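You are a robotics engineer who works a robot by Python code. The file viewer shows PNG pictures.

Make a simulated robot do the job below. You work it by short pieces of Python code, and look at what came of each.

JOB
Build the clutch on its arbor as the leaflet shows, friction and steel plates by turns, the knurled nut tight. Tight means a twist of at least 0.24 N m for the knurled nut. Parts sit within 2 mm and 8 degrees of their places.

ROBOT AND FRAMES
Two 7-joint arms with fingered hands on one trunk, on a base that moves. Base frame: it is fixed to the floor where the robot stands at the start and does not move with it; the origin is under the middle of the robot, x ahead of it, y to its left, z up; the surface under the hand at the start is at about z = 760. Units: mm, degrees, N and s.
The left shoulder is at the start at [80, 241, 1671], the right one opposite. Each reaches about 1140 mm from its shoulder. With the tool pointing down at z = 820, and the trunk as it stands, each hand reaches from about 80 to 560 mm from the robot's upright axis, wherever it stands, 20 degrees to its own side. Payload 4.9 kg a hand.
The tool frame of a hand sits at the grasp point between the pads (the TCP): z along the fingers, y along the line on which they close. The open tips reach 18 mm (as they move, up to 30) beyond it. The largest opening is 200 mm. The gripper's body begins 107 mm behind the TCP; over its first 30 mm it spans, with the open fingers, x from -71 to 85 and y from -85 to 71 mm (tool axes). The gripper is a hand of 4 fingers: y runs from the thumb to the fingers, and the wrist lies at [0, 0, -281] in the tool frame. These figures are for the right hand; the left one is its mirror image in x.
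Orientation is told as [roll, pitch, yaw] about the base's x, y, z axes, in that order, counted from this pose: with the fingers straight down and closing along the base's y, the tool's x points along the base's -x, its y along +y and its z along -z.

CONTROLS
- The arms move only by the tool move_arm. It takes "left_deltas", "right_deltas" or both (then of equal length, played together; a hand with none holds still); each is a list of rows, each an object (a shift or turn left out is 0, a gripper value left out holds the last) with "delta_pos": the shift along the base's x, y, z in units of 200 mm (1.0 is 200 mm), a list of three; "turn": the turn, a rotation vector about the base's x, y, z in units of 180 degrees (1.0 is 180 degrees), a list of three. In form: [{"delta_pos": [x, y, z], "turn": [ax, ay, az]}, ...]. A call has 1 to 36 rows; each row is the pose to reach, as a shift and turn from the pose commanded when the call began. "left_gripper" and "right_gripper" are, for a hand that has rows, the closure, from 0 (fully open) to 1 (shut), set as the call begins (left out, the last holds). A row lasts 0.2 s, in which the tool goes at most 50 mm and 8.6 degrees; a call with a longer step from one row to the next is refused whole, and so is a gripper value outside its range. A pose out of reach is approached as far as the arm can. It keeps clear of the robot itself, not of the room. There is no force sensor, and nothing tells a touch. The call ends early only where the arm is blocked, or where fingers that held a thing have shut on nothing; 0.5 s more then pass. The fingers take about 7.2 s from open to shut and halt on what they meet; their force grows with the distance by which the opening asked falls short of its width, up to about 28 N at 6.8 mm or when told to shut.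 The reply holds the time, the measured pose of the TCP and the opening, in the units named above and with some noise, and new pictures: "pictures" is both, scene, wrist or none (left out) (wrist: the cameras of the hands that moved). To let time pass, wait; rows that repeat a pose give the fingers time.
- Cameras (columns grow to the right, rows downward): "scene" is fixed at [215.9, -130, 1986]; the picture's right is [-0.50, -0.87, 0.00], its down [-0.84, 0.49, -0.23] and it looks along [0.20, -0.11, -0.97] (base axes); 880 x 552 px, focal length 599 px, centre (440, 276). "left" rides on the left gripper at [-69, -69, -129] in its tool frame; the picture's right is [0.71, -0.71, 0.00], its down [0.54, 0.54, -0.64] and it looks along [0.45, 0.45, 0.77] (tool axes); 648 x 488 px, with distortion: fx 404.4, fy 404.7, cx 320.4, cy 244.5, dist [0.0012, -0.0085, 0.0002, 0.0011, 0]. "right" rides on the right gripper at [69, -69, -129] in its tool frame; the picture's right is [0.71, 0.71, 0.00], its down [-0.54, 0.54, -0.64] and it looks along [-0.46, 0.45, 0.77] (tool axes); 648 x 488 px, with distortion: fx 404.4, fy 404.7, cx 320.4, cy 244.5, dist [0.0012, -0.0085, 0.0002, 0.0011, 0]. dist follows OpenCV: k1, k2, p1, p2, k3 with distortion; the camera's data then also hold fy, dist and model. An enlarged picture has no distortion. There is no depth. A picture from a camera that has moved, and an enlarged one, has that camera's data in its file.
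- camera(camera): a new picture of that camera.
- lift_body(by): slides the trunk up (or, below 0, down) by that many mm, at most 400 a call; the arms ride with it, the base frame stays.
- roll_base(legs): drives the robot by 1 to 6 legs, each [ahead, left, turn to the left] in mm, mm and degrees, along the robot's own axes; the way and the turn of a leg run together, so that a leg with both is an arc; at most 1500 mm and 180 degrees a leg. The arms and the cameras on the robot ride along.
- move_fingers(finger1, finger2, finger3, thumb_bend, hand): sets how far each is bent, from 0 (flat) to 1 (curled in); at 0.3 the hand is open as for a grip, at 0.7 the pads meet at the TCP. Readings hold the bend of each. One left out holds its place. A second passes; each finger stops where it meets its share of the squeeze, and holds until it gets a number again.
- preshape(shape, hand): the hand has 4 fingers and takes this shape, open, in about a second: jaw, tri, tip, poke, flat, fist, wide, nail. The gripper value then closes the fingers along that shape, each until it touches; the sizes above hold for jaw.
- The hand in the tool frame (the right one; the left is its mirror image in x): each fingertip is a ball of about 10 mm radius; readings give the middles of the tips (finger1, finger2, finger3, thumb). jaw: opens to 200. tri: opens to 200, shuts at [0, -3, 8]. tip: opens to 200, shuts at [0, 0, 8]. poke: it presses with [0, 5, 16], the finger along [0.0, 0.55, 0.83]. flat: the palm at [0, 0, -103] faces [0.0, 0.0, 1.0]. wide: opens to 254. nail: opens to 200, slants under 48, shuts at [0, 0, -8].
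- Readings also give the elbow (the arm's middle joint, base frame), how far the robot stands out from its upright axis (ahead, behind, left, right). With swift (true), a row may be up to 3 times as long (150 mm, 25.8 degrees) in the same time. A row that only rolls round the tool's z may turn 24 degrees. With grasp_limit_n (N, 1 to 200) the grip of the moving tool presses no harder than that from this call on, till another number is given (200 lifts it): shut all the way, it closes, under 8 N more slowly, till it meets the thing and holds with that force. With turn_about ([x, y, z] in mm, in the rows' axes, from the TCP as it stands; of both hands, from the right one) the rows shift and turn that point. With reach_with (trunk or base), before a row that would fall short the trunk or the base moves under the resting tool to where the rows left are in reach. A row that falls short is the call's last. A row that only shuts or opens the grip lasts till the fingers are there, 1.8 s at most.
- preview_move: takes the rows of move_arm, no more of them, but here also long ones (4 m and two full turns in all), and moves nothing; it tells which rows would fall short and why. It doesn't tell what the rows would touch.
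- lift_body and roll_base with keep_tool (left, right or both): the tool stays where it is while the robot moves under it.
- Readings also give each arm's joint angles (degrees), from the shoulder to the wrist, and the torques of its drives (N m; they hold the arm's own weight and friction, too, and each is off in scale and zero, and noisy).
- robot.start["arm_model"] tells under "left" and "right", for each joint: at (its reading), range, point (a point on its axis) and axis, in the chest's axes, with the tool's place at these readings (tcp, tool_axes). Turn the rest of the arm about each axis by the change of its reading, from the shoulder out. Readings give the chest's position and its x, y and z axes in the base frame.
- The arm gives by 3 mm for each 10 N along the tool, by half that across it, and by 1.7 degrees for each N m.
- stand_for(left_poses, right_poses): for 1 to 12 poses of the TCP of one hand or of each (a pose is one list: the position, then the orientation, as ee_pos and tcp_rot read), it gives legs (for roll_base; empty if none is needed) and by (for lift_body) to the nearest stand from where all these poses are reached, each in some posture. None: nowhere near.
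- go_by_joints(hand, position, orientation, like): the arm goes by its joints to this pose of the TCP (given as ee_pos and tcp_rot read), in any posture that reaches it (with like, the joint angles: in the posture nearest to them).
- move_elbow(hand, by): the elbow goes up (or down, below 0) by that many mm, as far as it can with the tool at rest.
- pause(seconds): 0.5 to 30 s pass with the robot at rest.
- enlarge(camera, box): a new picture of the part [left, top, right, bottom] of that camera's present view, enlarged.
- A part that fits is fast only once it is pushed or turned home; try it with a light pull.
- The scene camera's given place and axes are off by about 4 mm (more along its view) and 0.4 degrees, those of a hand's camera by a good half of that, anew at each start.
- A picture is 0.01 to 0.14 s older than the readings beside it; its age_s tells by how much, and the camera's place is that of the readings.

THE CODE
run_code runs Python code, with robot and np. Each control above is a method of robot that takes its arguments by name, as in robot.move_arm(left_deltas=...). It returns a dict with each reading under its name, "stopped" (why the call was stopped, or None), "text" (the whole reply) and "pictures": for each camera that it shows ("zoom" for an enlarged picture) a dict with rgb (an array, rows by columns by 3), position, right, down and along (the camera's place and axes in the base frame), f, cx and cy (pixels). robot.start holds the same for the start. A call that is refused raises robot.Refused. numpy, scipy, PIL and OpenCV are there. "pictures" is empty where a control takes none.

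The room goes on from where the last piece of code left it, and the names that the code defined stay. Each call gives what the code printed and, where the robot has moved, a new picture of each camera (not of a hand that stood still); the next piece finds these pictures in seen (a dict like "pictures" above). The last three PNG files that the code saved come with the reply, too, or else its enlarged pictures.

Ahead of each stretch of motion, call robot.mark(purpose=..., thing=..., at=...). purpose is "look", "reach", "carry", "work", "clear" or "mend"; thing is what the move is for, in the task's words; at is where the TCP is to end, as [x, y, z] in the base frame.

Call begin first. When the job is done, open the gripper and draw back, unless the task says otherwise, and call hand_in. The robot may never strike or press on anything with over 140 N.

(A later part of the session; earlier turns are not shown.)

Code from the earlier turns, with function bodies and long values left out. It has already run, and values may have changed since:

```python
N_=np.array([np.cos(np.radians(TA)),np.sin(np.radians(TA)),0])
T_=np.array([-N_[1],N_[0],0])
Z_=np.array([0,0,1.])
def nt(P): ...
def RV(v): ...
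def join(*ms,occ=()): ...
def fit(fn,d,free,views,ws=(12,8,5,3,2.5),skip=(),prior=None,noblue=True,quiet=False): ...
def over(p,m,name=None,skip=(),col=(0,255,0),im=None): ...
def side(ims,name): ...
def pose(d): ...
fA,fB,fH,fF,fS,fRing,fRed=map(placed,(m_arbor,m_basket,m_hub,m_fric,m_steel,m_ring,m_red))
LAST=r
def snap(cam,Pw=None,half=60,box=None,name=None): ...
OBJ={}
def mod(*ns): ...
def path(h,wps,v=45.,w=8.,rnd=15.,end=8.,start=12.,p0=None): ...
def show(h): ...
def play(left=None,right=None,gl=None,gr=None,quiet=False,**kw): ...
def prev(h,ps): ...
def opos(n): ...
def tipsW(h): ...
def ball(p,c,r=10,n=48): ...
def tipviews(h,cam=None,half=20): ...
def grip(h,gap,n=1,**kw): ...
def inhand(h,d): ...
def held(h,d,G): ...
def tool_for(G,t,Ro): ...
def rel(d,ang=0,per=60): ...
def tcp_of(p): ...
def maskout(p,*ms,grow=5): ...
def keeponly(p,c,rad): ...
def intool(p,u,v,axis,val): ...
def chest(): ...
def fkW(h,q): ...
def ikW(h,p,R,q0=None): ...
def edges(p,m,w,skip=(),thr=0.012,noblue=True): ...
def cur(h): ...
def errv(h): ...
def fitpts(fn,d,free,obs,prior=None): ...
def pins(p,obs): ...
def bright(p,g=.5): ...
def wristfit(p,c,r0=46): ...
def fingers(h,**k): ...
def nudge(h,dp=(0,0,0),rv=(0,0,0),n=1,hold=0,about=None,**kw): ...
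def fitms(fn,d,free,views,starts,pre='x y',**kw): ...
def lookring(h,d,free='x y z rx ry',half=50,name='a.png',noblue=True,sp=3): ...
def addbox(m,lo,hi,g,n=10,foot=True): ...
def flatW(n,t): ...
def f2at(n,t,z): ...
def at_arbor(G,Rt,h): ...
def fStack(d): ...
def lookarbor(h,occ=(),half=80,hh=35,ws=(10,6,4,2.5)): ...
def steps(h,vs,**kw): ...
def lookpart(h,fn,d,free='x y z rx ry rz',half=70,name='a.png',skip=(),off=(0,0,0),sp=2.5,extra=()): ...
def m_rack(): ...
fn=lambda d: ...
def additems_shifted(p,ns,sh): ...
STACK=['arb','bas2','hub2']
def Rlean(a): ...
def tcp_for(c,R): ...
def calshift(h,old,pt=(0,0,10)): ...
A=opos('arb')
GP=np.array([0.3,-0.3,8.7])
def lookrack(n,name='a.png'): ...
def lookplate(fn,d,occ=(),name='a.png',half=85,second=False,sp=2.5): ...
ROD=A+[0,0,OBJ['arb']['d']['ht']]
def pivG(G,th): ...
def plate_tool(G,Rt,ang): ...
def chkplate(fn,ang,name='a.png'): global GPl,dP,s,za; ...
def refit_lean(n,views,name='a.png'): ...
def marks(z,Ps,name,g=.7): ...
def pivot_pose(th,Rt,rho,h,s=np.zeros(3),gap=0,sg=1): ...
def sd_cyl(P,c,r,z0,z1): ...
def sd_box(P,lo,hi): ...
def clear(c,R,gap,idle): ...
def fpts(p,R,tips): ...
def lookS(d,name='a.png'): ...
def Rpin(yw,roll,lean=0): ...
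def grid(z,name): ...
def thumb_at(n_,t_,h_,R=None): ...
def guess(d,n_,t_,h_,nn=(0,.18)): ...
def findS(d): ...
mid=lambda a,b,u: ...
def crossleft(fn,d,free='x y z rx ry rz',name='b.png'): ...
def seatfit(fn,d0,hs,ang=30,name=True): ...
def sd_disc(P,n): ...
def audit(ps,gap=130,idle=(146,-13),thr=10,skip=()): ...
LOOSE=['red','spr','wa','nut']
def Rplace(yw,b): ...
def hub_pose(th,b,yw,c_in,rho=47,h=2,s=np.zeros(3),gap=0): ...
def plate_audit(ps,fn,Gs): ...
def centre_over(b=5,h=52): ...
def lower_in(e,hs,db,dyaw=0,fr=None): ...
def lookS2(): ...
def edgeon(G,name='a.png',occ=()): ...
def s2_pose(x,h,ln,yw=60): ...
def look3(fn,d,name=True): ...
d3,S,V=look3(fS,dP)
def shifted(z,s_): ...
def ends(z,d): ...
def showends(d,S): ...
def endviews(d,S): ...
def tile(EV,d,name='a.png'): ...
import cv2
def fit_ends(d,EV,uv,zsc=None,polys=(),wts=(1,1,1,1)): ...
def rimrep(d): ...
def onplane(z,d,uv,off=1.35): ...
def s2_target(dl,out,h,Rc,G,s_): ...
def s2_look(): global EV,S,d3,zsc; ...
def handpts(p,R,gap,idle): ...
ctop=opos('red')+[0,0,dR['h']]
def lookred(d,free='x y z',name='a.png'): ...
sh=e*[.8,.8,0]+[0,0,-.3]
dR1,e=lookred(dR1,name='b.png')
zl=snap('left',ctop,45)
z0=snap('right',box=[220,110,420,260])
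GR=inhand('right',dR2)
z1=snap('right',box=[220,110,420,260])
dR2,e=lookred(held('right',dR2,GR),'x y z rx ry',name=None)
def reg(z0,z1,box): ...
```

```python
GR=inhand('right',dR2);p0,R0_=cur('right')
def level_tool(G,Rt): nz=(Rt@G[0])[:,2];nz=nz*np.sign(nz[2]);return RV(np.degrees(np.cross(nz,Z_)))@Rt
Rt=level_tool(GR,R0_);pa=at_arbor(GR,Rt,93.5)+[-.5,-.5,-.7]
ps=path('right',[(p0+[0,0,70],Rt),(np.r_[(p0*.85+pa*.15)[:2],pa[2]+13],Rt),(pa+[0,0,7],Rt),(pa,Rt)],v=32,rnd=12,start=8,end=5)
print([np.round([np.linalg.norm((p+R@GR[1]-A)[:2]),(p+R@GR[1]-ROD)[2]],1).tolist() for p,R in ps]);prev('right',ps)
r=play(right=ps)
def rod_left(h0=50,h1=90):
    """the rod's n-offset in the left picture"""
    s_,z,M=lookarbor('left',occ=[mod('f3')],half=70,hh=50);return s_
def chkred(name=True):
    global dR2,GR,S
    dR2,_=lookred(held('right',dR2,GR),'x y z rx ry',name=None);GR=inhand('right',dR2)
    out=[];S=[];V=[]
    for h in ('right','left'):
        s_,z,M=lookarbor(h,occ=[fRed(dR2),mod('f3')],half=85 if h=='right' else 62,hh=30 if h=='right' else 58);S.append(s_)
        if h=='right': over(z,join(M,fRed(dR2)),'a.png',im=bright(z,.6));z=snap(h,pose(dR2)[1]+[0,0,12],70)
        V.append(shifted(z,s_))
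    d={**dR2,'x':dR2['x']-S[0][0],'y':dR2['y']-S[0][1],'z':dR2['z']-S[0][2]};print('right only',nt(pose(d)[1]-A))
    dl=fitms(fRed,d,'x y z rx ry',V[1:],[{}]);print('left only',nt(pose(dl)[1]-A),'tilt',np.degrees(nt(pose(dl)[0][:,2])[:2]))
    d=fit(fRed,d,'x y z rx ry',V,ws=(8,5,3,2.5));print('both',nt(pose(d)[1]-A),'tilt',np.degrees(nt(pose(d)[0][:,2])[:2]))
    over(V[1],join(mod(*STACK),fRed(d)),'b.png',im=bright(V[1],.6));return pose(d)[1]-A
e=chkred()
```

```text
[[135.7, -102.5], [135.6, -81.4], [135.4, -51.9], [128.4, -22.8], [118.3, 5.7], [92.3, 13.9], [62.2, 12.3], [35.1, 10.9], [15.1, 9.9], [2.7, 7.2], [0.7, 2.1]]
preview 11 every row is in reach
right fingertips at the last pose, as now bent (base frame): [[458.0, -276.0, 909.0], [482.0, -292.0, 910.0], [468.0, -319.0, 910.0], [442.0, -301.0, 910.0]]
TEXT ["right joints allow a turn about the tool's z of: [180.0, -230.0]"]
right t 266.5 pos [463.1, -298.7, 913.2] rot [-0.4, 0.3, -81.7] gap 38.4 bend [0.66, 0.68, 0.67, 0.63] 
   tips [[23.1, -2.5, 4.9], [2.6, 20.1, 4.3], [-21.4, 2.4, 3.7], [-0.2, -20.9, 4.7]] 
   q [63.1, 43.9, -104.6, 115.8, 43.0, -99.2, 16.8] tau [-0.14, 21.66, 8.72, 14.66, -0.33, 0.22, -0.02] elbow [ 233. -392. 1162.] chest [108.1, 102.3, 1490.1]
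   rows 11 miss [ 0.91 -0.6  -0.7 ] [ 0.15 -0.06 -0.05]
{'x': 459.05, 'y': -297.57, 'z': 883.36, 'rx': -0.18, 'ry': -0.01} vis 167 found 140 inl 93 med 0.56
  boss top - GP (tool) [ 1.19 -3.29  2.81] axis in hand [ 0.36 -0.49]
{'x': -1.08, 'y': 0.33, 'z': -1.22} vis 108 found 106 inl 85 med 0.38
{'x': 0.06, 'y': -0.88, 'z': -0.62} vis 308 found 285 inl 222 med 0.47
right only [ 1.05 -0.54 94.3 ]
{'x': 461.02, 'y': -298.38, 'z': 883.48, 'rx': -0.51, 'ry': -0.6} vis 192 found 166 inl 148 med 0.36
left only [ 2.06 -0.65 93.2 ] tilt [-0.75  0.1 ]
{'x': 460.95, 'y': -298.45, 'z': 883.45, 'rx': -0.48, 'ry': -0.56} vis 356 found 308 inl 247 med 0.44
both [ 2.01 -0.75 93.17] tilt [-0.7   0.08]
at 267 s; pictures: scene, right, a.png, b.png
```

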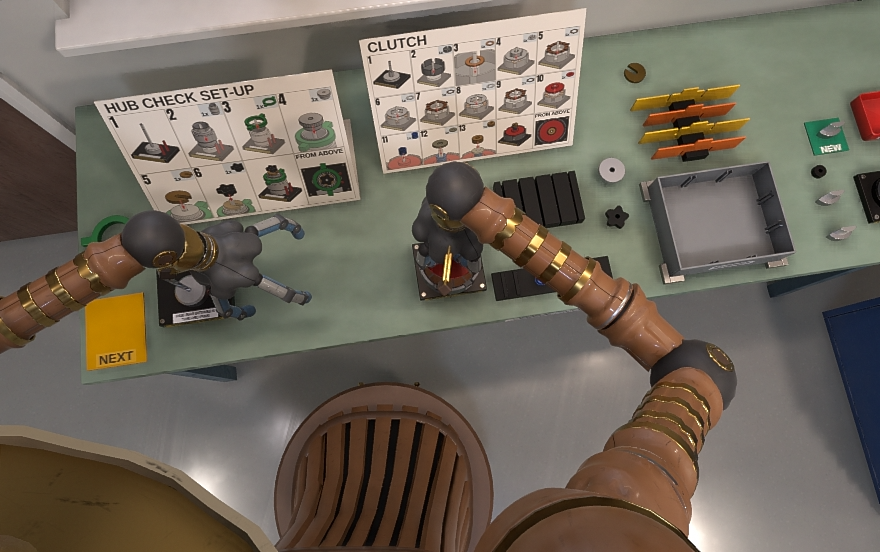

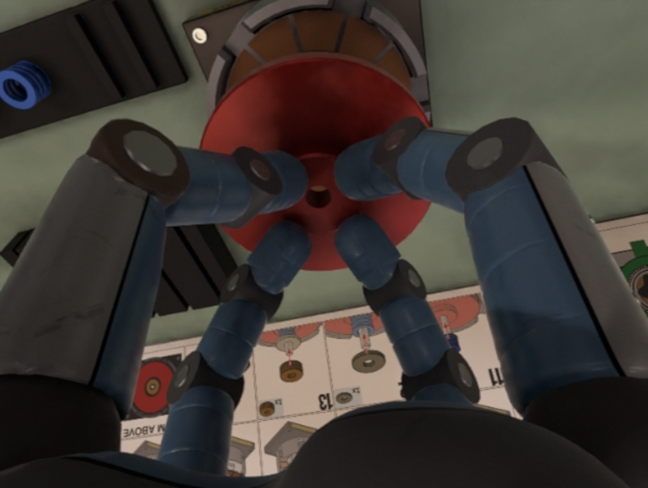

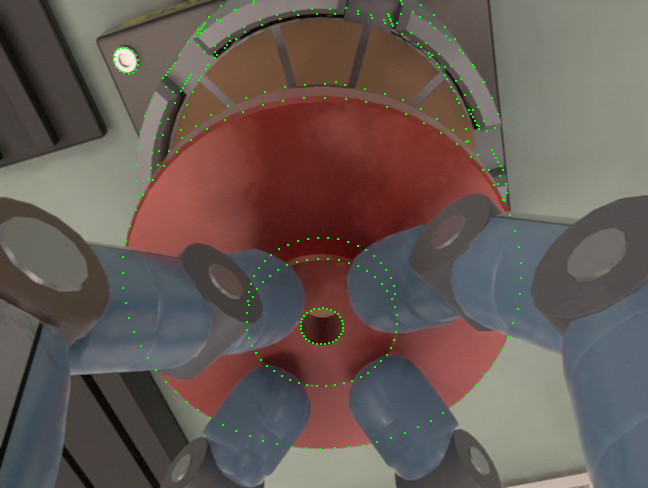

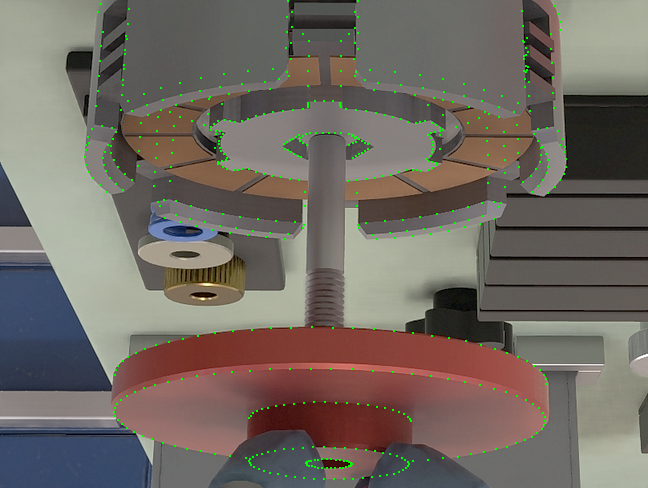

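```python
import inspect
print(e, cur('right'))
```

```text
[ 1.6  -1.43 93.17] (array([ 462.88, -298.57,  913.81]), array([[-0.14,  0.99, -0.01],
       [ 0.99,  0.14,  0.  ],
       [ 0.01, -0.01, -1.  ]]))
at 267 s; pictures: none, as the robot has not moved
```

```python
v=-2.0*N_+0.7*T_
r=steps('right',[v])
e=chkred()
```

```text
TEXT ["right joints allow a turn about the tool's z of: [180.0, -230.0]"]
right t 267.0 pos [460.7, -297.4, 914.1] rot [-0.5, 0.3, -81.7] gap 38.4 bend [0.66, 0.68, 0.67, 0.63] 
   tips [[23.1, -2.5, 4.9], [2.6, 20.1, 4.3], [-21.4, 2.4, 3.7], [-0.2, -20.9, 4.7]] 
   q [63.1, 43.8, -104.6, 116.1, 43.1, -99.4, 16.9] tau [-0.17, 21.83, 8.78, 14.24, -0.33, 0.18, 0.05] elbow [ 230. -390. 1162.] chest [108.2, 102.3, 1490.1]
{'x': 457.53, 'y': -296.25, 'z': 883.02, 'rx': 0.16, 'ry': -0.05} vis 167 found 142 inl 100 med 0.51
  boss top - GP (tool) [ 0.65 -2.77  3.62] axis in hand [ 0.21 -0.56]
{'x': -1.13, 'y': 0.34, 'z': -0.93} vis 117 found 117 inl 96 med 0.43
{'x': -0.0, 'y': -0.61, 'z': -0.48} vis 308 found 286 inl 221 med 0.47
right only [-0.79  0.15 93.67]
{'x': 459.41, 'y': -296.41, 'z': 883.75, 'rx': -0.24, 'ry': -0.32} vis 192 found 166 inl 148 med 0.38
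left only [-0.16  0.59 93.48] tilt [-0.35 -0.01]
{'x': 458.95, 'y': -296.78, 'z': 883.64, 'rx': -0.18, 'ry': -0.19} vis 355 found 305 inl 230 med 0.48
both [-0.46  0.08 93.36] tilt [-0.21 -0.01]
at 267 s; pictures: scene, a.png, b.png
```

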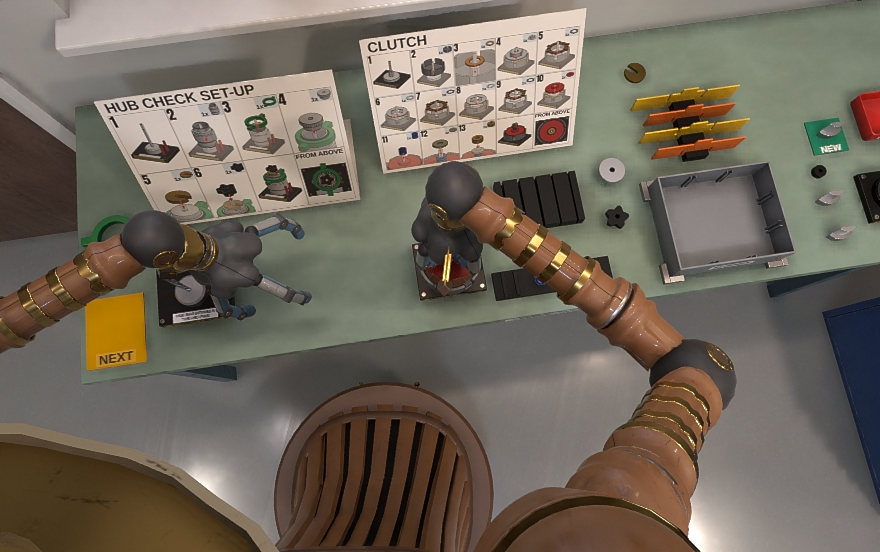

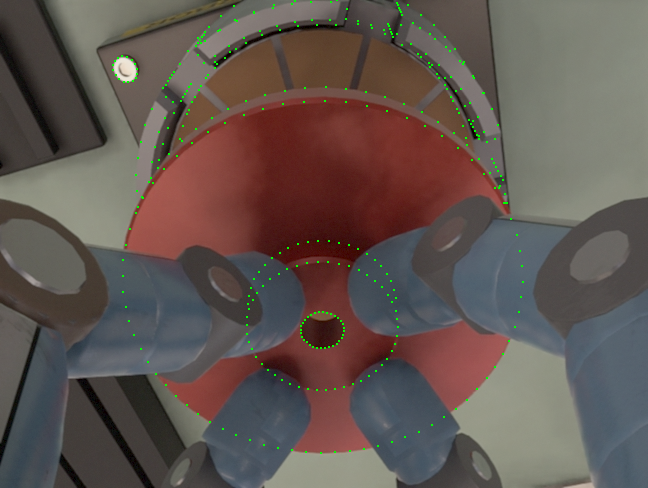

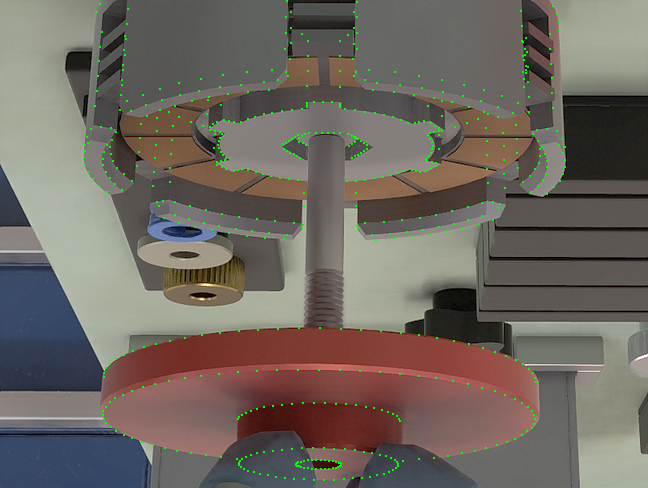

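```python
r=steps('right',[0.2*N_+[0,0,-4],0.2*N_+[0,0,-7],0.2*N_+[0,0,-9.5],0.2*N_+[0,0,-12]])
e=chkred()
```

```text
TEXT ["right joints allow a turn about the tool's z of: [200.0, -230.0]"]
right t 268.2 pos [461.3, -295.9, 903.7] rot [-0.5, 0.3, -81.7] gap 38.4 bend [0.66, 0.68, 0.67, 0.63] 
   tips [[23.1, -2.5, 4.9], [2.6, 20.1, 4.3], [-21.4, 2.4, 3.7], [-0.2, -20.9, 4.7]] 
   q [63.4, 43.4, -105.6, 114.8, 42.3, -98.1, 16.4] tau [-0.61, 21.74, 8.67, 14.58, -0.31, 0.14, 0.05] elbow [ 229. -385. 1160.] chest [108.3, 102.2, 1490.1]
{'x': 456.76, 'y': -297.31, 'z': 871.16, 'rx': -0.13, 'ry': 0.11} vis 167 found 141 inl 95 med 0.29
  boss top - GP (tool) [ 0.68 -2.72  3.53] axis in hand [ 0.32 -0.43]
{'x': -1.81, 'y': -1.02, 'z': -0.51} vis 125 found 123 inl 103 med 0.39
{'x': 0.07, 'y': -0.68, 'z': -0.64} vis 308 found 288 inl 218 med 0.47
right only [-0.99  0.4  81.39]
{'x': 459.16, 'y': -296.14, 'z': 871.3, 'rx': -0.34, 'ry': -0.39} vis 182 found 161 inl 147 med 0.35
left only [-0.49  0.75 81.02] tilt [-0.31  0.02]
{'x': 458.93, 'y': -296.46, 'z': 871.2, 'rx': -0.32, 'ry': -0.36} vis 348 found 302 inl 246 med 0.51
both [-0.59  0.37 80.92] tilt [-0.27  0.02]
at 268 s; pictures: scene, right, a.png, b.png
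```

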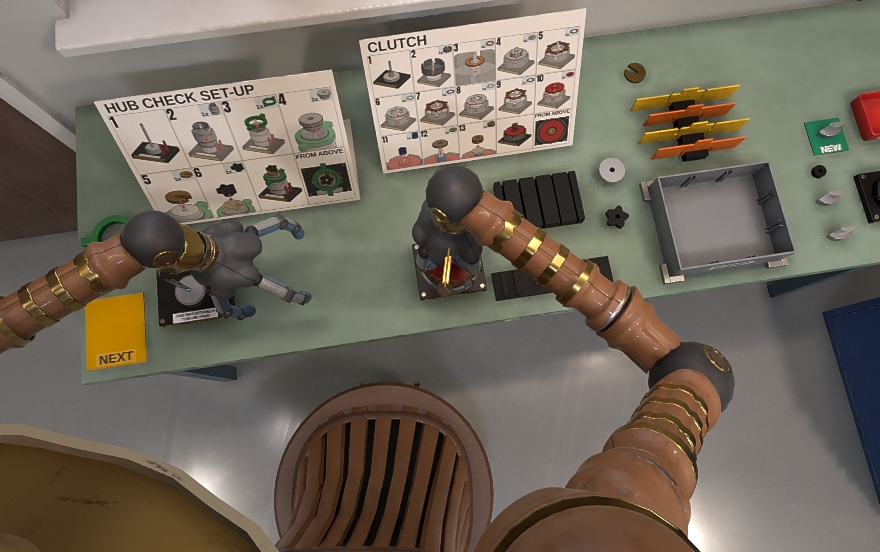

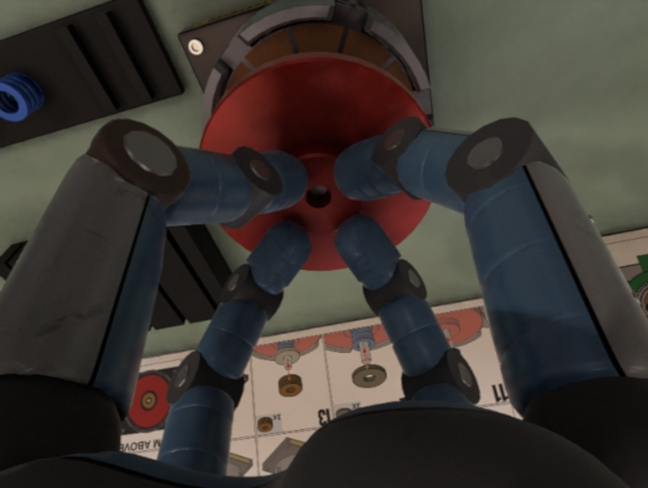

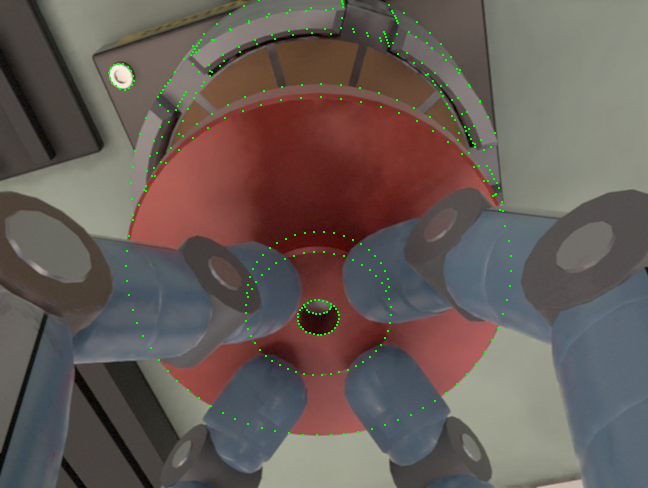

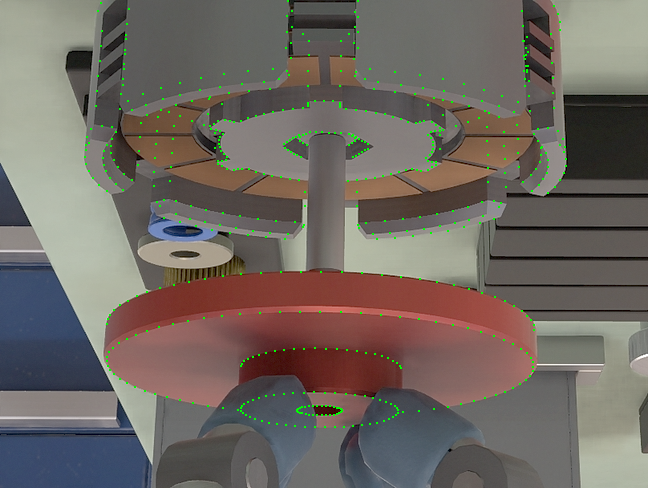

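```python
c=0.45*N_-0.4*T_
r=steps('right',[c+[0,0,-z] for z in (5,12,20,28,35,41,45,48,50)])
e=chkred()
```

```text
TEXT ["right joints allow a turn about the tool's z of: [190.0, -230.0]"]
right t 270.4 pos [460.9, -296.7, 851.5] rot [-0.5, 0.3, -81.7] gap 38.3 bend [0.66, 0.68, 0.67, 0.63] 
   tips [[23.1, -2.5, 4.9], [2.6, 20.1, 4.3], [-21.4, 2.4, 3.7], [-0.2, -20.9, 4.7]] 
   q [64.4, 41.8, -109.2, 109.5, 39.4, -92.8, 14.3] tau [0.26, 21.42, 8.23, 15.39, -0.11, 0.23, -0.01] elbow [ 220. -378. 1148.] chest [108.3, 102.3, 1490.1]
{'x': 456.83, 'y': -297.05, 'z': 823.78, 'rx': 0.26, 'ry': 0.4} vis 152 found 116 inl 77 med 0.61
  boss top - GP (tool) [ 1.68 -3.69  1.63] axis in hand [ 0.01 -0.08]
{'x': -0.51, 'y': -1.41, 'z': 0.53} vis 205 found 189 inl 157 med 0.33
{'x': 0.08, 'y': -0.35, 'z': -0.41} vis 138 found 121 inl 107 med 0.23
right only [-2.36  0.55 32.97]
{'x': 462.23, 'y': -289.42, 'z': 822.61, 'rx': -0.49, 'ry': -0.29} vis 140 found 113 inl 74 med 0.54
left only [-0.08  8.13 32.33] tilt [-0.29  0.39]
{'x': 457.42, 'y': -295.71, 'z': 822.94, 'rx': 0.17, 'ry': 0.37} vis 274 found 182 inl 109 med 0.73
both [-2.27  0.51 32.66] tilt [0.57 0.01]
at 270 s; pictures: scene, right, a.png, b.png
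```

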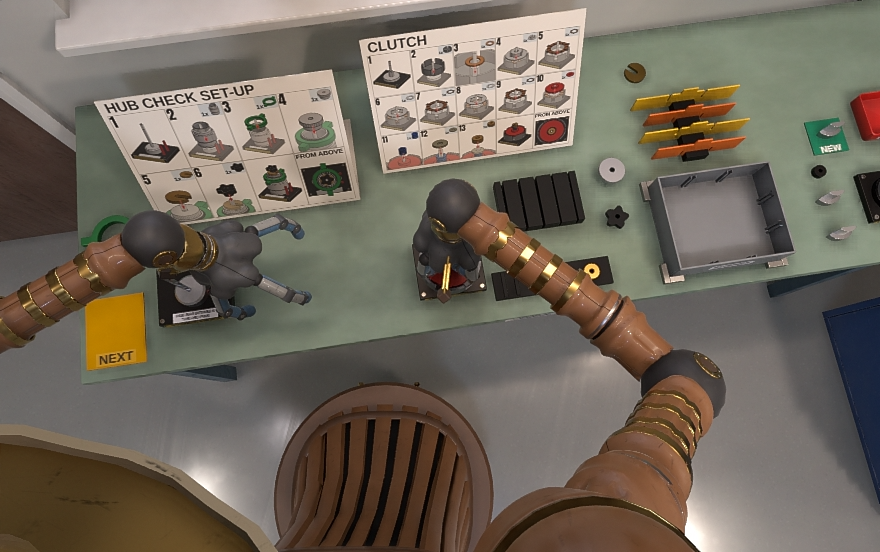

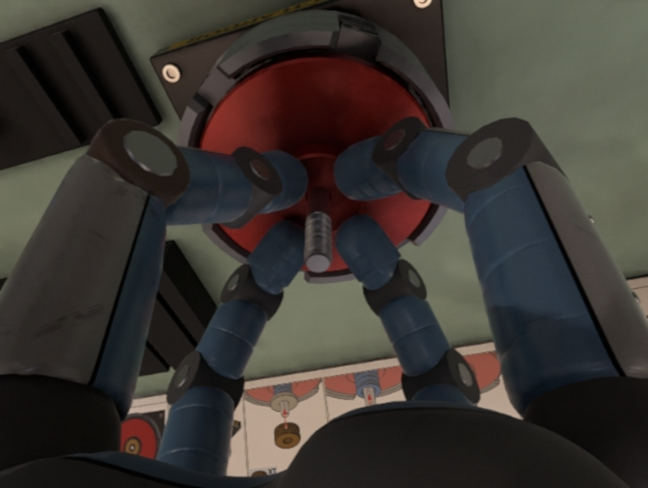

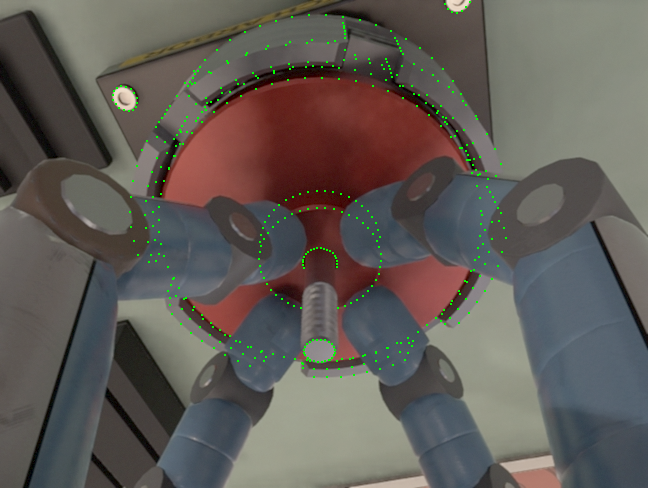

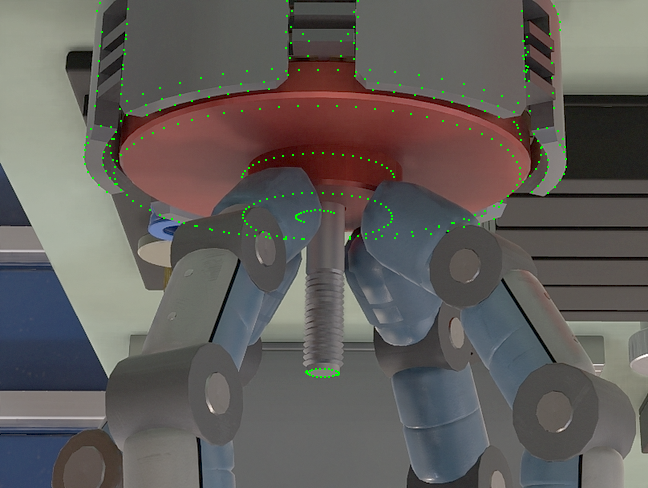

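```python
print(dR2); print({k:OBJ[k] for k in ('red','spr','wa','nut')},STACK,LOOSE)
z=snap('left',A+[0,0,50],62);z=shifted(z,S[1]);z['_occ']=[mod(*STACK)]
d0={**dR2,'x':A[0],'y':A[1],'z':A[2]+30.5,'rx':0,'ry':0}
d=fitms(fRed,d0,'z',[z],[{},{'z':1},{'z':-1}]);print(d['z']-A[2])
over(z,join(fRed(d),occ=z['_occ']),'b.png',im=bright(z,.6))
```

```text
{'rx': 0.26049862010127733, 'ry': 0.3969026221870978, 'x': 456.8348262892808, 'y': -297.0547855357229, 'z': 823.7840807033447, 'ro': 52.27447921030563, 'hf': 8.877524769938184, 'h': 18.978421617376547, 'rb': 19.162968709714974, 'ri': 5.449010958647289, '_in': 77, 'R0': array([[ 1.,  0.,  0.],
       [-0.,  1., -0.],
       [-0.,  0.,  1.]]), 'rz': 0, 'a': 0}
{'red': {'fn': <function placed.<locals>.<lambda> at 0x7f9f49306ca0>, 'd': {'x': 575.8038521705295, 'y': -373.74089728775743, 'z': 760.5197049641577, 'ro': 52.27447921030563, 'hf': 8.877524769938184, 'h': 18.978421617376547, 'rb': 19.162968709714974, 'ri': 5.449010958647289, '_in': 299}, 'free': ['x', 'y', 'h', 'ro', 'hf', 'rb', 'ri'], 'skip': ('bot',), 'noblue': True, 'J': array([[[ 1.  ,  0.  ,  0.  , ...,  0.  ,  0.  ,  0.  ],
        [ 0.  ,  1.  ,  0.  , ...,  0.  ,  0.  ,  0.  ],
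        [ 0.  ,  0.  ,  0.  , ...,  1.  ,  0.  ,  0.  ]],

       [[ 1.  ,  0.  ,  0.  , ...,  0.  ,  0.  ,  0.  ],
        [ 0.  ,  1.  ,  0.  , ...,  0.  ,  0.  ,  0.  ],
        [ 0.  ,  0.  ,  0.  , ...,  1.  ,  0.  ,  0.  ]],

       [[ 1.  ,  0.  ,  0.  , ...,  0.  ,  0.  ,  0.  ],
        [ 0.  ,  1.  ,  0.  , ...,  0.  ,  0.  ,  0.  ],
        [ 0.  ,  0.  ,  0.  , ...,  1.  ,  0.  ,  0.  ]],

       ...,

       [[ 1.  ,  0.  ,  0.  , ...,  0.  ,  0.  ,  0.88],
        [ 0.  ,  1.  ,  0.  , ...,  0.  ,  0.  , -0.47],
        [ 0.  ,  0.  ,  1.  , ...,  0.  ,  0.  ,  0.  ]],

       [[ 1.  ,  0.  ,  0.  , ...,  0.  ,  0.  ,  0.96],
        [ 0.  ,  1.  ,  0.  , ...,  0.  ,  0.  , -0.29],
        [ 0.  ,  0.  ,  1.  , ...,  0.  ,  0.  ,  0.  ]],

       [[ 1.  ,  0.  ,  0.  , ...,  0.  ,  0.  ,  1.  ],
        [ 0.  ,  1.  ,  0.  , ...,  0.  ,  0.  , -0.1 ],
        [ 0.  ,  0.  ,  1.  , ...,  0.  ,  0.  ,  0.  ]]], shape=(272, 3, 7))}, 'spr': {'fn': <function placed.<locals>.<lambda> at 0x7f9f49306c00>, 'd': {'x': 340.409307278082, 'y': -449.5591745836193, 'z': 788.8087944067173, 'ro': 12.233477402064839, 'ri': 7.133358210671644, 'h': 20, '_in': 276}, 'free': ['x', 'y', 'z', 'ro', 'ri'], 'skip': ('bot', 'inb'), 'noblue': False, 'J': array([[[ 1.  ,  0.  ,  0.  ,  1.  ,  0.  ],
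        [ 0.  ,  1.  ,  0.  ,  0.04,  0.  ],
        [ 0.  ,  0.  ,  1.  ,  0.  ,  0.  ]],

       [[ 1.  ,  0.  ,  0.  ,  0.99,  0.  ],
        [ 0.  ,  1.  ,  0.  ,  0.13,  0.  ],
        [ 0.  ,  0.  ,  1.  ,  0.  ,  0.  ]],

       [[ 1.  ,  0.  ,  0.  ,  0.98,  0.  ],
        [ 0.  ,  1.  ,  0.  ,  0.22,  0.  ],
        [ 0.  ,  0.  ,  1.  ,  0.  ,  0.  ]],

       ...,

       [[ 1.  ,  0.  ,  0.  ,  0.  ,  0.95],
        [ 0.  ,  1.  ,  0.  ,  0.  , -0.32],
        [ 0.  ,  0.  ,  1.  ,  0.  ,  0.  ]],

       [[ 1.  ,  0.  ,  0.  ,  0.  ,  0.98],
        [ 0.  ,  1.  ,  0.  ,  0.  , -0.2 ],
        [ 0.  ,  0.  ,  1.  ,  0.  ,  0.  ]],

       [[ 1.  ,  0.  ,  0.  ,  0.  ,  1.  ],
        [ 0.  ,  1.  ,  0.  ,  0.  , -0.07],
        [ 0.  ,  0.  ,  1.  ,  0.  ,  0.  ]]], shape=(240, 3, 5))}, 'wa': {'fn': <function placed.<locals>.<lambda> at 0x7f9f49306c00>, 'd': {'x': 317.6735122593936, 'y': -497.0698749562899, 'z': 781.2666332327998, 'ro': 18.105180960630463, 'ri': 5.503565334006975, 'h': 3, '_in': 300}, 'free': ['x', 'y', 'z', 'ro', 'ri'], 'skip': ('bot', 'inb'), 'noblue': False, 'J': array([[[ 1.  ,  0.  ,  0.  ,  1.  ,  0.  ],
        [ 0.  ,  1.  ,  0.  ,  0.04,  0.  ],
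        [ 0.  ,  0.  ,  1.  ,  0.  ,  0.  ]],

       [[ 1.  ,  0.  ,  0.  ,  0.99,  0.  ],
        [ 0.  ,  1.  ,  0.  ,  0.13,  0.  ],
        [ 0.  ,  0.  ,  1.  ,  0.  ,  0.  ]],

       [[ 1.  ,  0.  ,  0.  ,  0.98,  0.  ],
        [ 0.  ,  1.  ,  0.  ,  0.22,  0.  ],
        [ 0.  ,  0.  ,  1.  ,  0.  ,  0.  ]],

       ...,

       [[ 1.  ,  0.  ,  0.  ,  0.  ,  0.95],
        [ 0.  ,  1.  ,  0.  ,  0.  , -0.32],
        [ 0.  ,  0.  ,  1.  ,  0.  ,  0.  ]],

       [[ 1.  ,  0.  ,  0.  ,  0.  ,  0.98],
        [ 0.  ,  1.  ,  0.  ,  0.  , -0.2 ],
        [ 0.  ,  0.  ,  1.  ,  0.  ,  0.  ]],

       [[ 1.  ,  0.  ,  0.  ,  0.  ,  1.  ],
        [ 0.  ,  1.  ,  0.  ,  0.  , -0.07],
        [ 0.  ,  0.  ,  1.  ,  0.  ,  0.  ]]], shape=(240, 3, 5))}, 'nut': {'fn': <function placed.<locals>.<lambda> at 0x7f9f49306c00>, 'd': {'x': 301.4222063113384, 'y': -547.1937748617854, 'z': 782.0719509670897, 'ro': 15.96083974621876, 'ri': 5.408956854700295, 'h': 12, '_in': 225}, 'free': ['x', 'y', 'z', 'ro', 'ri'], 'skip': ('bot', 'inb'), 'noblue': False, 'J': array([[[ 1.  ,  0.  ,  0.  ,  1.  ,  0.  ],
        [ 0.  ,  1.  ,  0.  ,  0.04,  0.  ],
        [ 0.  ,  0.  ,  1.  ,  0.  ,  0.  ]],

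       [[ 1.  ,  0.  ,  0.  ,  0.99,  0.  ],
        [ 0.  ,  1.  ,  0.  ,  0.13,  0.  ],
        [ 0.  ,  0.  ,  1.  ,  0.  ,  0.  ]],

       [[ 1.  ,  0.  ,  0.  ,  0.98,  0.  ],
        [ 0.  ,  1.  ,  0.  ,  0.22,  0.  ],
        [ 0.  ,  0.  ,  1.  ,  0.  ,  0.  ]],

       ...,

       [[ 1.  ,  0.  ,  0.  ,  0.  ,  0.95],
        [ 0.  ,  1.  ,  0.  ,  0.  , -0.32],
        [ 0.  ,  0.  ,  1.  ,  0.  ,  0.  ]],

       [[ 1.  ,  0.  ,  0.  ,  0.  ,  0.98],
        [ 0.  ,  1.  ,  0.  ,  0.  , -0.2 ],
        [ 0.  ,  0.  ,  1.  ,  0.  ,  0.  ]],

       [[ 1.  ,  0.  ,  0.  ,  0.  ,  1.  ],
        [ 0.  ,  1.  ,  0.  ,  0.  , -0.07],
        [ 0.  ,  0.  ,  1.  ,  0.  ,  0.  ]]], shape=(240, 3, 5))}} ['arb', 'bas2', 'hub2'] ['red', 'spr', 'wa', 'nut']
{'z': 820.5} vis 138 found 105 inl 63 med 0.87
30.22035955045999
at 270 s; pictures: b.png
```

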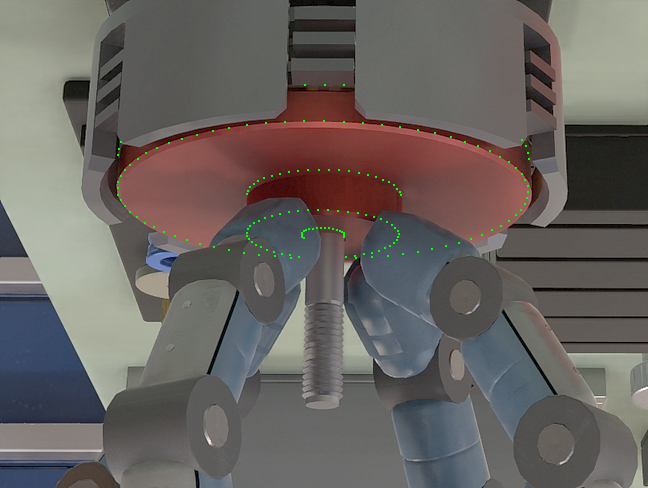

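```python
p,R=cur('right')
R45=Rpin(45,0,0)
sp=opos('spr')
up=p+[0,0,72];tg=tcp_for(sp+[0,0,28],R45)
ps=path('right',[(up,mid(R,R45,.15),25),(np.r_[tg[:2]*.65+up[:2]*.35,up[2]-8],mid(R,R45,.8)),(tg+[0,0,25],R45),(tg,R45)],rnd=25)
LOOSE.remove('red')
audit(ps,gap=48,idle=None,thr=14)
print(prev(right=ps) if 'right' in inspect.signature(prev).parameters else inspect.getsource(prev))
```

```text
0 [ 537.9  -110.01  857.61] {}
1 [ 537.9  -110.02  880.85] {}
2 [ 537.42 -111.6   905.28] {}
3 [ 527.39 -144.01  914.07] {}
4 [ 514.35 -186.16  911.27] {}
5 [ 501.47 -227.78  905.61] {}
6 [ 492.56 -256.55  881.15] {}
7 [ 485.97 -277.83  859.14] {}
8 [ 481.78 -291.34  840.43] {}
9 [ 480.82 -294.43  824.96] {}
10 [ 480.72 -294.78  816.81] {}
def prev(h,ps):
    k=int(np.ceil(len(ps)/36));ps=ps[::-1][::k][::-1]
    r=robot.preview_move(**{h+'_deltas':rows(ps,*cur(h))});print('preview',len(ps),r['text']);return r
at 270 s; pictures: none, as the robot has not moved
```

```python
robot.mark(purpose='clear',thing='pressure plate',at=(p+[0,0,62]).tolist())
r=grip('right',48,n=1)
p,R=cur('right')
up=p+[0,0,62]
ps=path('right',[(up,mid(R,R45,.15),25),(np.r_[tg[:2]*.55+up[:2]*.45,up[2]-8],mid(R,R45,.8)),(tg+[0,0,20],R45),(tg,R45)],rnd=25)
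audit(ps,gap=48,idle=None,thr=14)
print(r['right'] if 'right' in r else r.keys())
```

```text
TEXT ["right joints allow a turn about the tool's z of: [190.0, -230.0]"]
right t 271.4 pos [461.1, -296.4, 851.9] rot [-0.5, 0.3, -81.7] gap 47.7 bend [0.6, 0.6, 0.6, 0.6] 
   tips [[34.2, -0.5, 7.8], [-0.1, 33.1, 8.1], [-33.7, 0.5, 8.1], [-0.2, -34.1, 8.5]] 
   q [64.3, 41.8, -109.1, 109.5, 39.4, -92.8, 14.3] tau [-0.3, 20.72, 7.98, 14.11, -0.25, 0.13, 0.03] elbow [ 220. -378. 1148.] chest [108.2, 102.4, 1490.1]
0 [ 537.98 -109.67  856.89] {}
1 [ 537.96 -109.72  878.32] {}
2 [ 536.74 -113.71  900.61] {}
3 [ 525.66 -149.54  903.61] {}
4 [ 513.41 -189.15  900.42] {}
5 [ 502.13 -225.64  887.98] {}
6 [ 493.71 -252.82  868.01] {}
7 [ 486.98 -274.54  851.78] {}
8 [ 482.41 -289.29  837.53] {}
9 [ 480.97 -293.96  824.23] {}
10 [ 480.72 -294.78  816.81] {}
dict_keys(['stopped', 'text', 'time_s', 'left_ee_pos', 'left_tcp_rot', 'left_finger_gap', 'left_shape', 'left_bend', 'left_fingertips', 'left_joint angles', 'left_joint torques', 'left_elbow', 'right_ee_pos', 'right_tcp_rot', 'right_finger_gap', 'right_shape', 'right_bend', 'right_fingertips', 'right_joint angles', 'right_joint torques', 'right_elbow', "right joints allow a turn about the tool's z of", 'trunk travel left (down, up)', 'robot x, y, heading', 'stands out', 'chest position', 'chest axes', 'pictures'])
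at 271 s; pictures: scene, right
```

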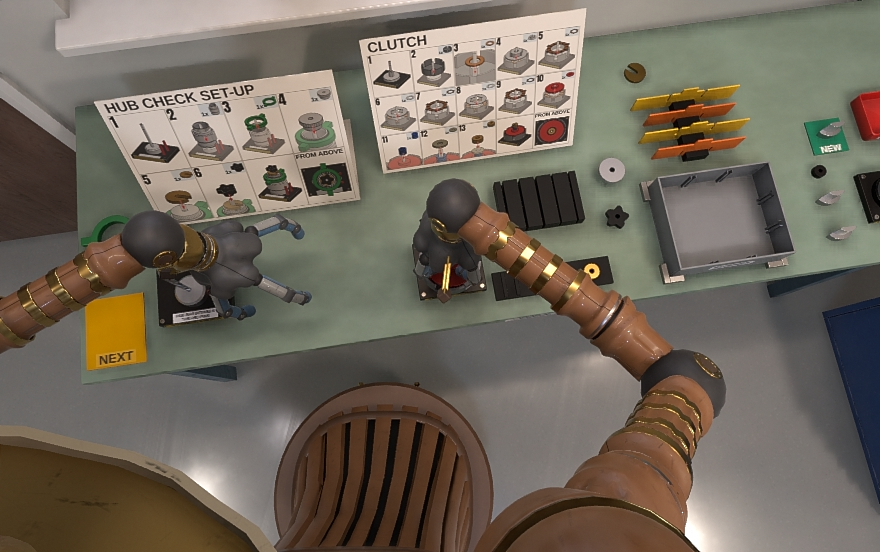

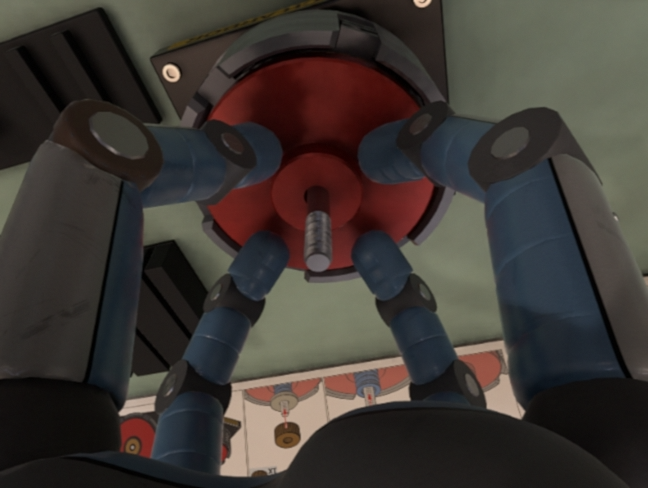

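```python
robot.mark(purpose='reach',thing='spring',at=tcp_for(sp-[0,0,6],R45).tolist())
r=play(right=ps,gr=42)
z=snap('left',A+[0,0,50],62);s_,_,_=lookarbor('left',half=62,hh=50);z=shifted(z,s_);z['_occ']=[mod(*STACK)]
d=fitms(fRed,{**d0,'z':A[2]+30},'z rx ry',[z],[{},{'z':1},{'z':-1}]);print(d['z']-A[2])
over(z,join(fRed(d),occ=z['_occ']),'b.png',im=bright(z,.6))
OBJ['red']['d']=d
dS,GS,zz=lookring('right',OBJ['spr']['d'],free='x y z',half=40,noblue=False)
z2=snap('right',opos('wa'),75);bright(z2,.6).save('c.png')
```

```text
TEXT ["right joints allow a turn about the tool's z of: [210.0, -190.0]"]
right t 274.6 pos [341.6, -447.2, 821.9] rot [0.4, -0.1, -66.2] gap 41.9 bend [0.62, 0.62, 0.62, 0.62] 
   tips [[30.0, 0.3, 7.4], [-0.5, 31.1, 8.5], [-29.4, 0.1, 7.4], [0.3, -31.6, 7.7]] 
   q [84.7, 54.2, -120.0, 109.0, 45.6, -78.3, -15.1] tau [-0.57, 25.2, 9.16, 11.87, -0.3, 0.13, 0.02] elbow [ 114. -466. 1213.] chest [106.0, 102.3, 1492.0]
   rows 11 miss [ 0.1   2.71 -0.95] [-0.06 -0.45  0.14]
{'x': 0.33, 'y': -0.47, 'z': 0.08} vis 367 found 219 inl 174 med 0.32
{'z': 821.19, 'rx': -0.6, 'ry': -0.12} vis 170 found 154 inl 82 med 0.87
30.913176913461484
{'x': 339.76, 'y': -448.86, 'z': 790.48} vis 120 found 120 inl 114 med 0.18
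  in hand [-1.1  -2.02 34.07] normal [0. 0. 1.]
at 275 s; pictures: scene, right, b.png, a.png, c.png
```

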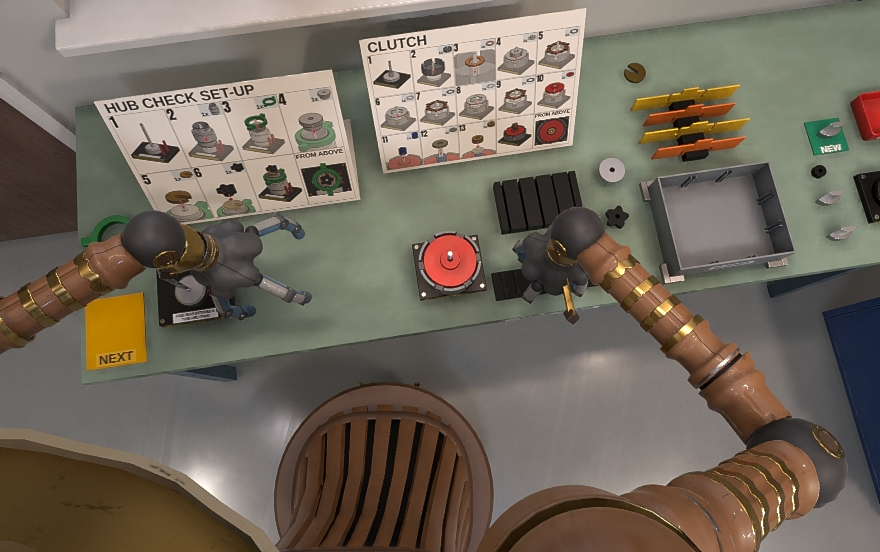

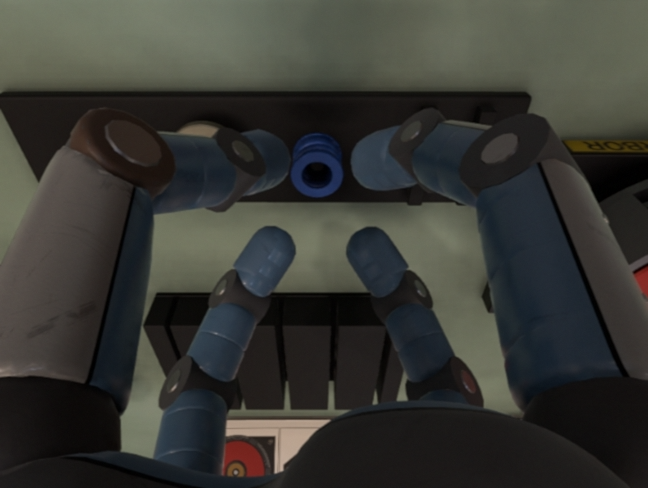

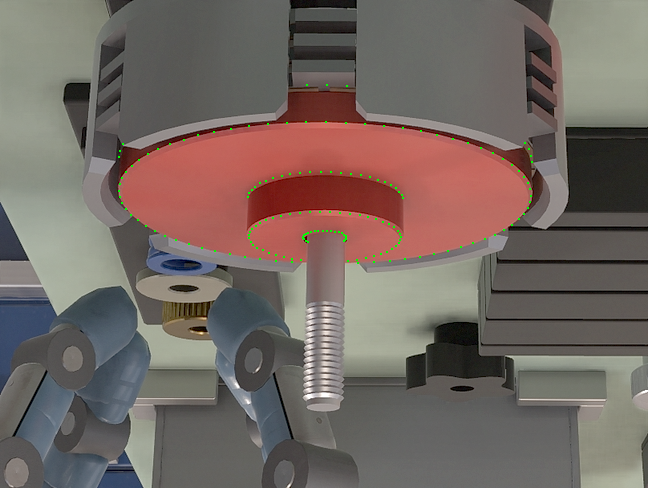

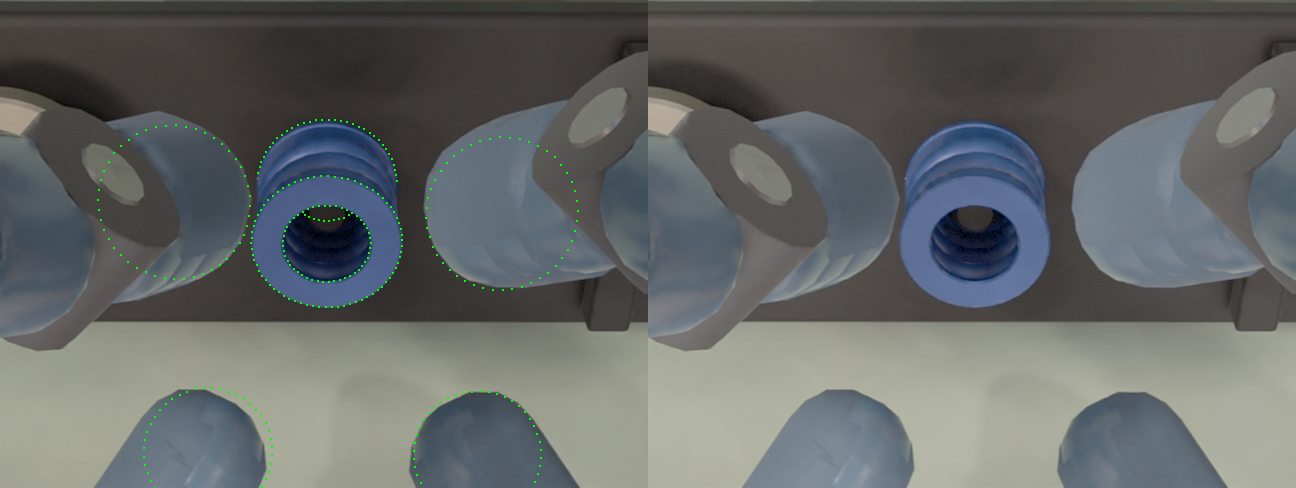

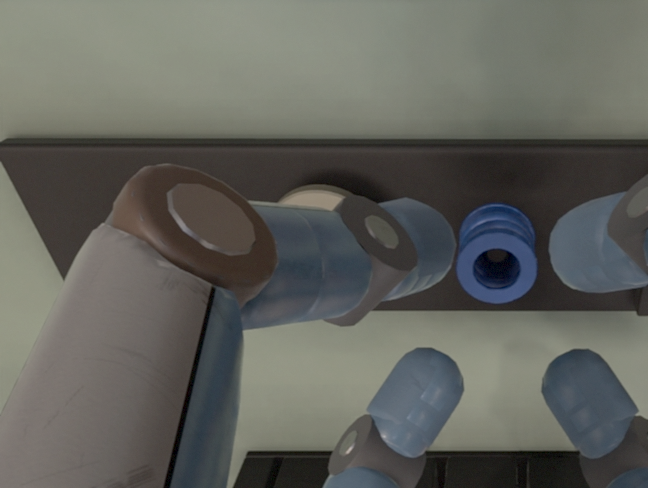

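```python
p,R=cur('right')
dv=R@(GS[1]-(GP-[0,0,6.0]));print(dv)
r=steps('right',[np.r_[dv[:2]*a,dv[2]*b] for a,b in ((.6,.3),(1,.62),(1,.87),(1,1))])
dS,GS,zz=lookring('right',dS,free='x y z',half=45,noblue=False)
z=snap('left',A+T_*54+[0,0,24],22);bright(z,.5).rotate(180).save('b.png')
```

```text
[ -0.77  -2.01 -31.38]
TEXT ["right joints allow a turn about the tool's z of: [210.0, -190.0]"]
right t 275.9 pos [340.6, -450.8, 792.7] rot [0.4, -0.1, -66.2] gap 41.9 bend [0.62, 0.62, 0.62, 0.62] 
   tips [[30.0, 0.3, 7.4], [-0.5, 31.1, 8.5], [-29.4, 0.1, 7.4], [0.3, -31.6, 7.7]] 
   q [84.4, 52.8, -121.3, 105.1, 44.4, -75.5, -16.4] tau [0.57, 26.14, 8.46, 12.64, -0.42, 0.22, 0.06] elbow [ 118. -460. 1204.] chest [106.0, 102.4, 1492.0]
{'x': 340.63, 'y': -448.79, 'z': 789.7} vis 120 found 120 inl 111 med 0.23
  in hand [ 1.2  -0.26  4.61] normal [0. 0. 1.]
at 276 s; pictures: scene, right, a.png, b.png
```

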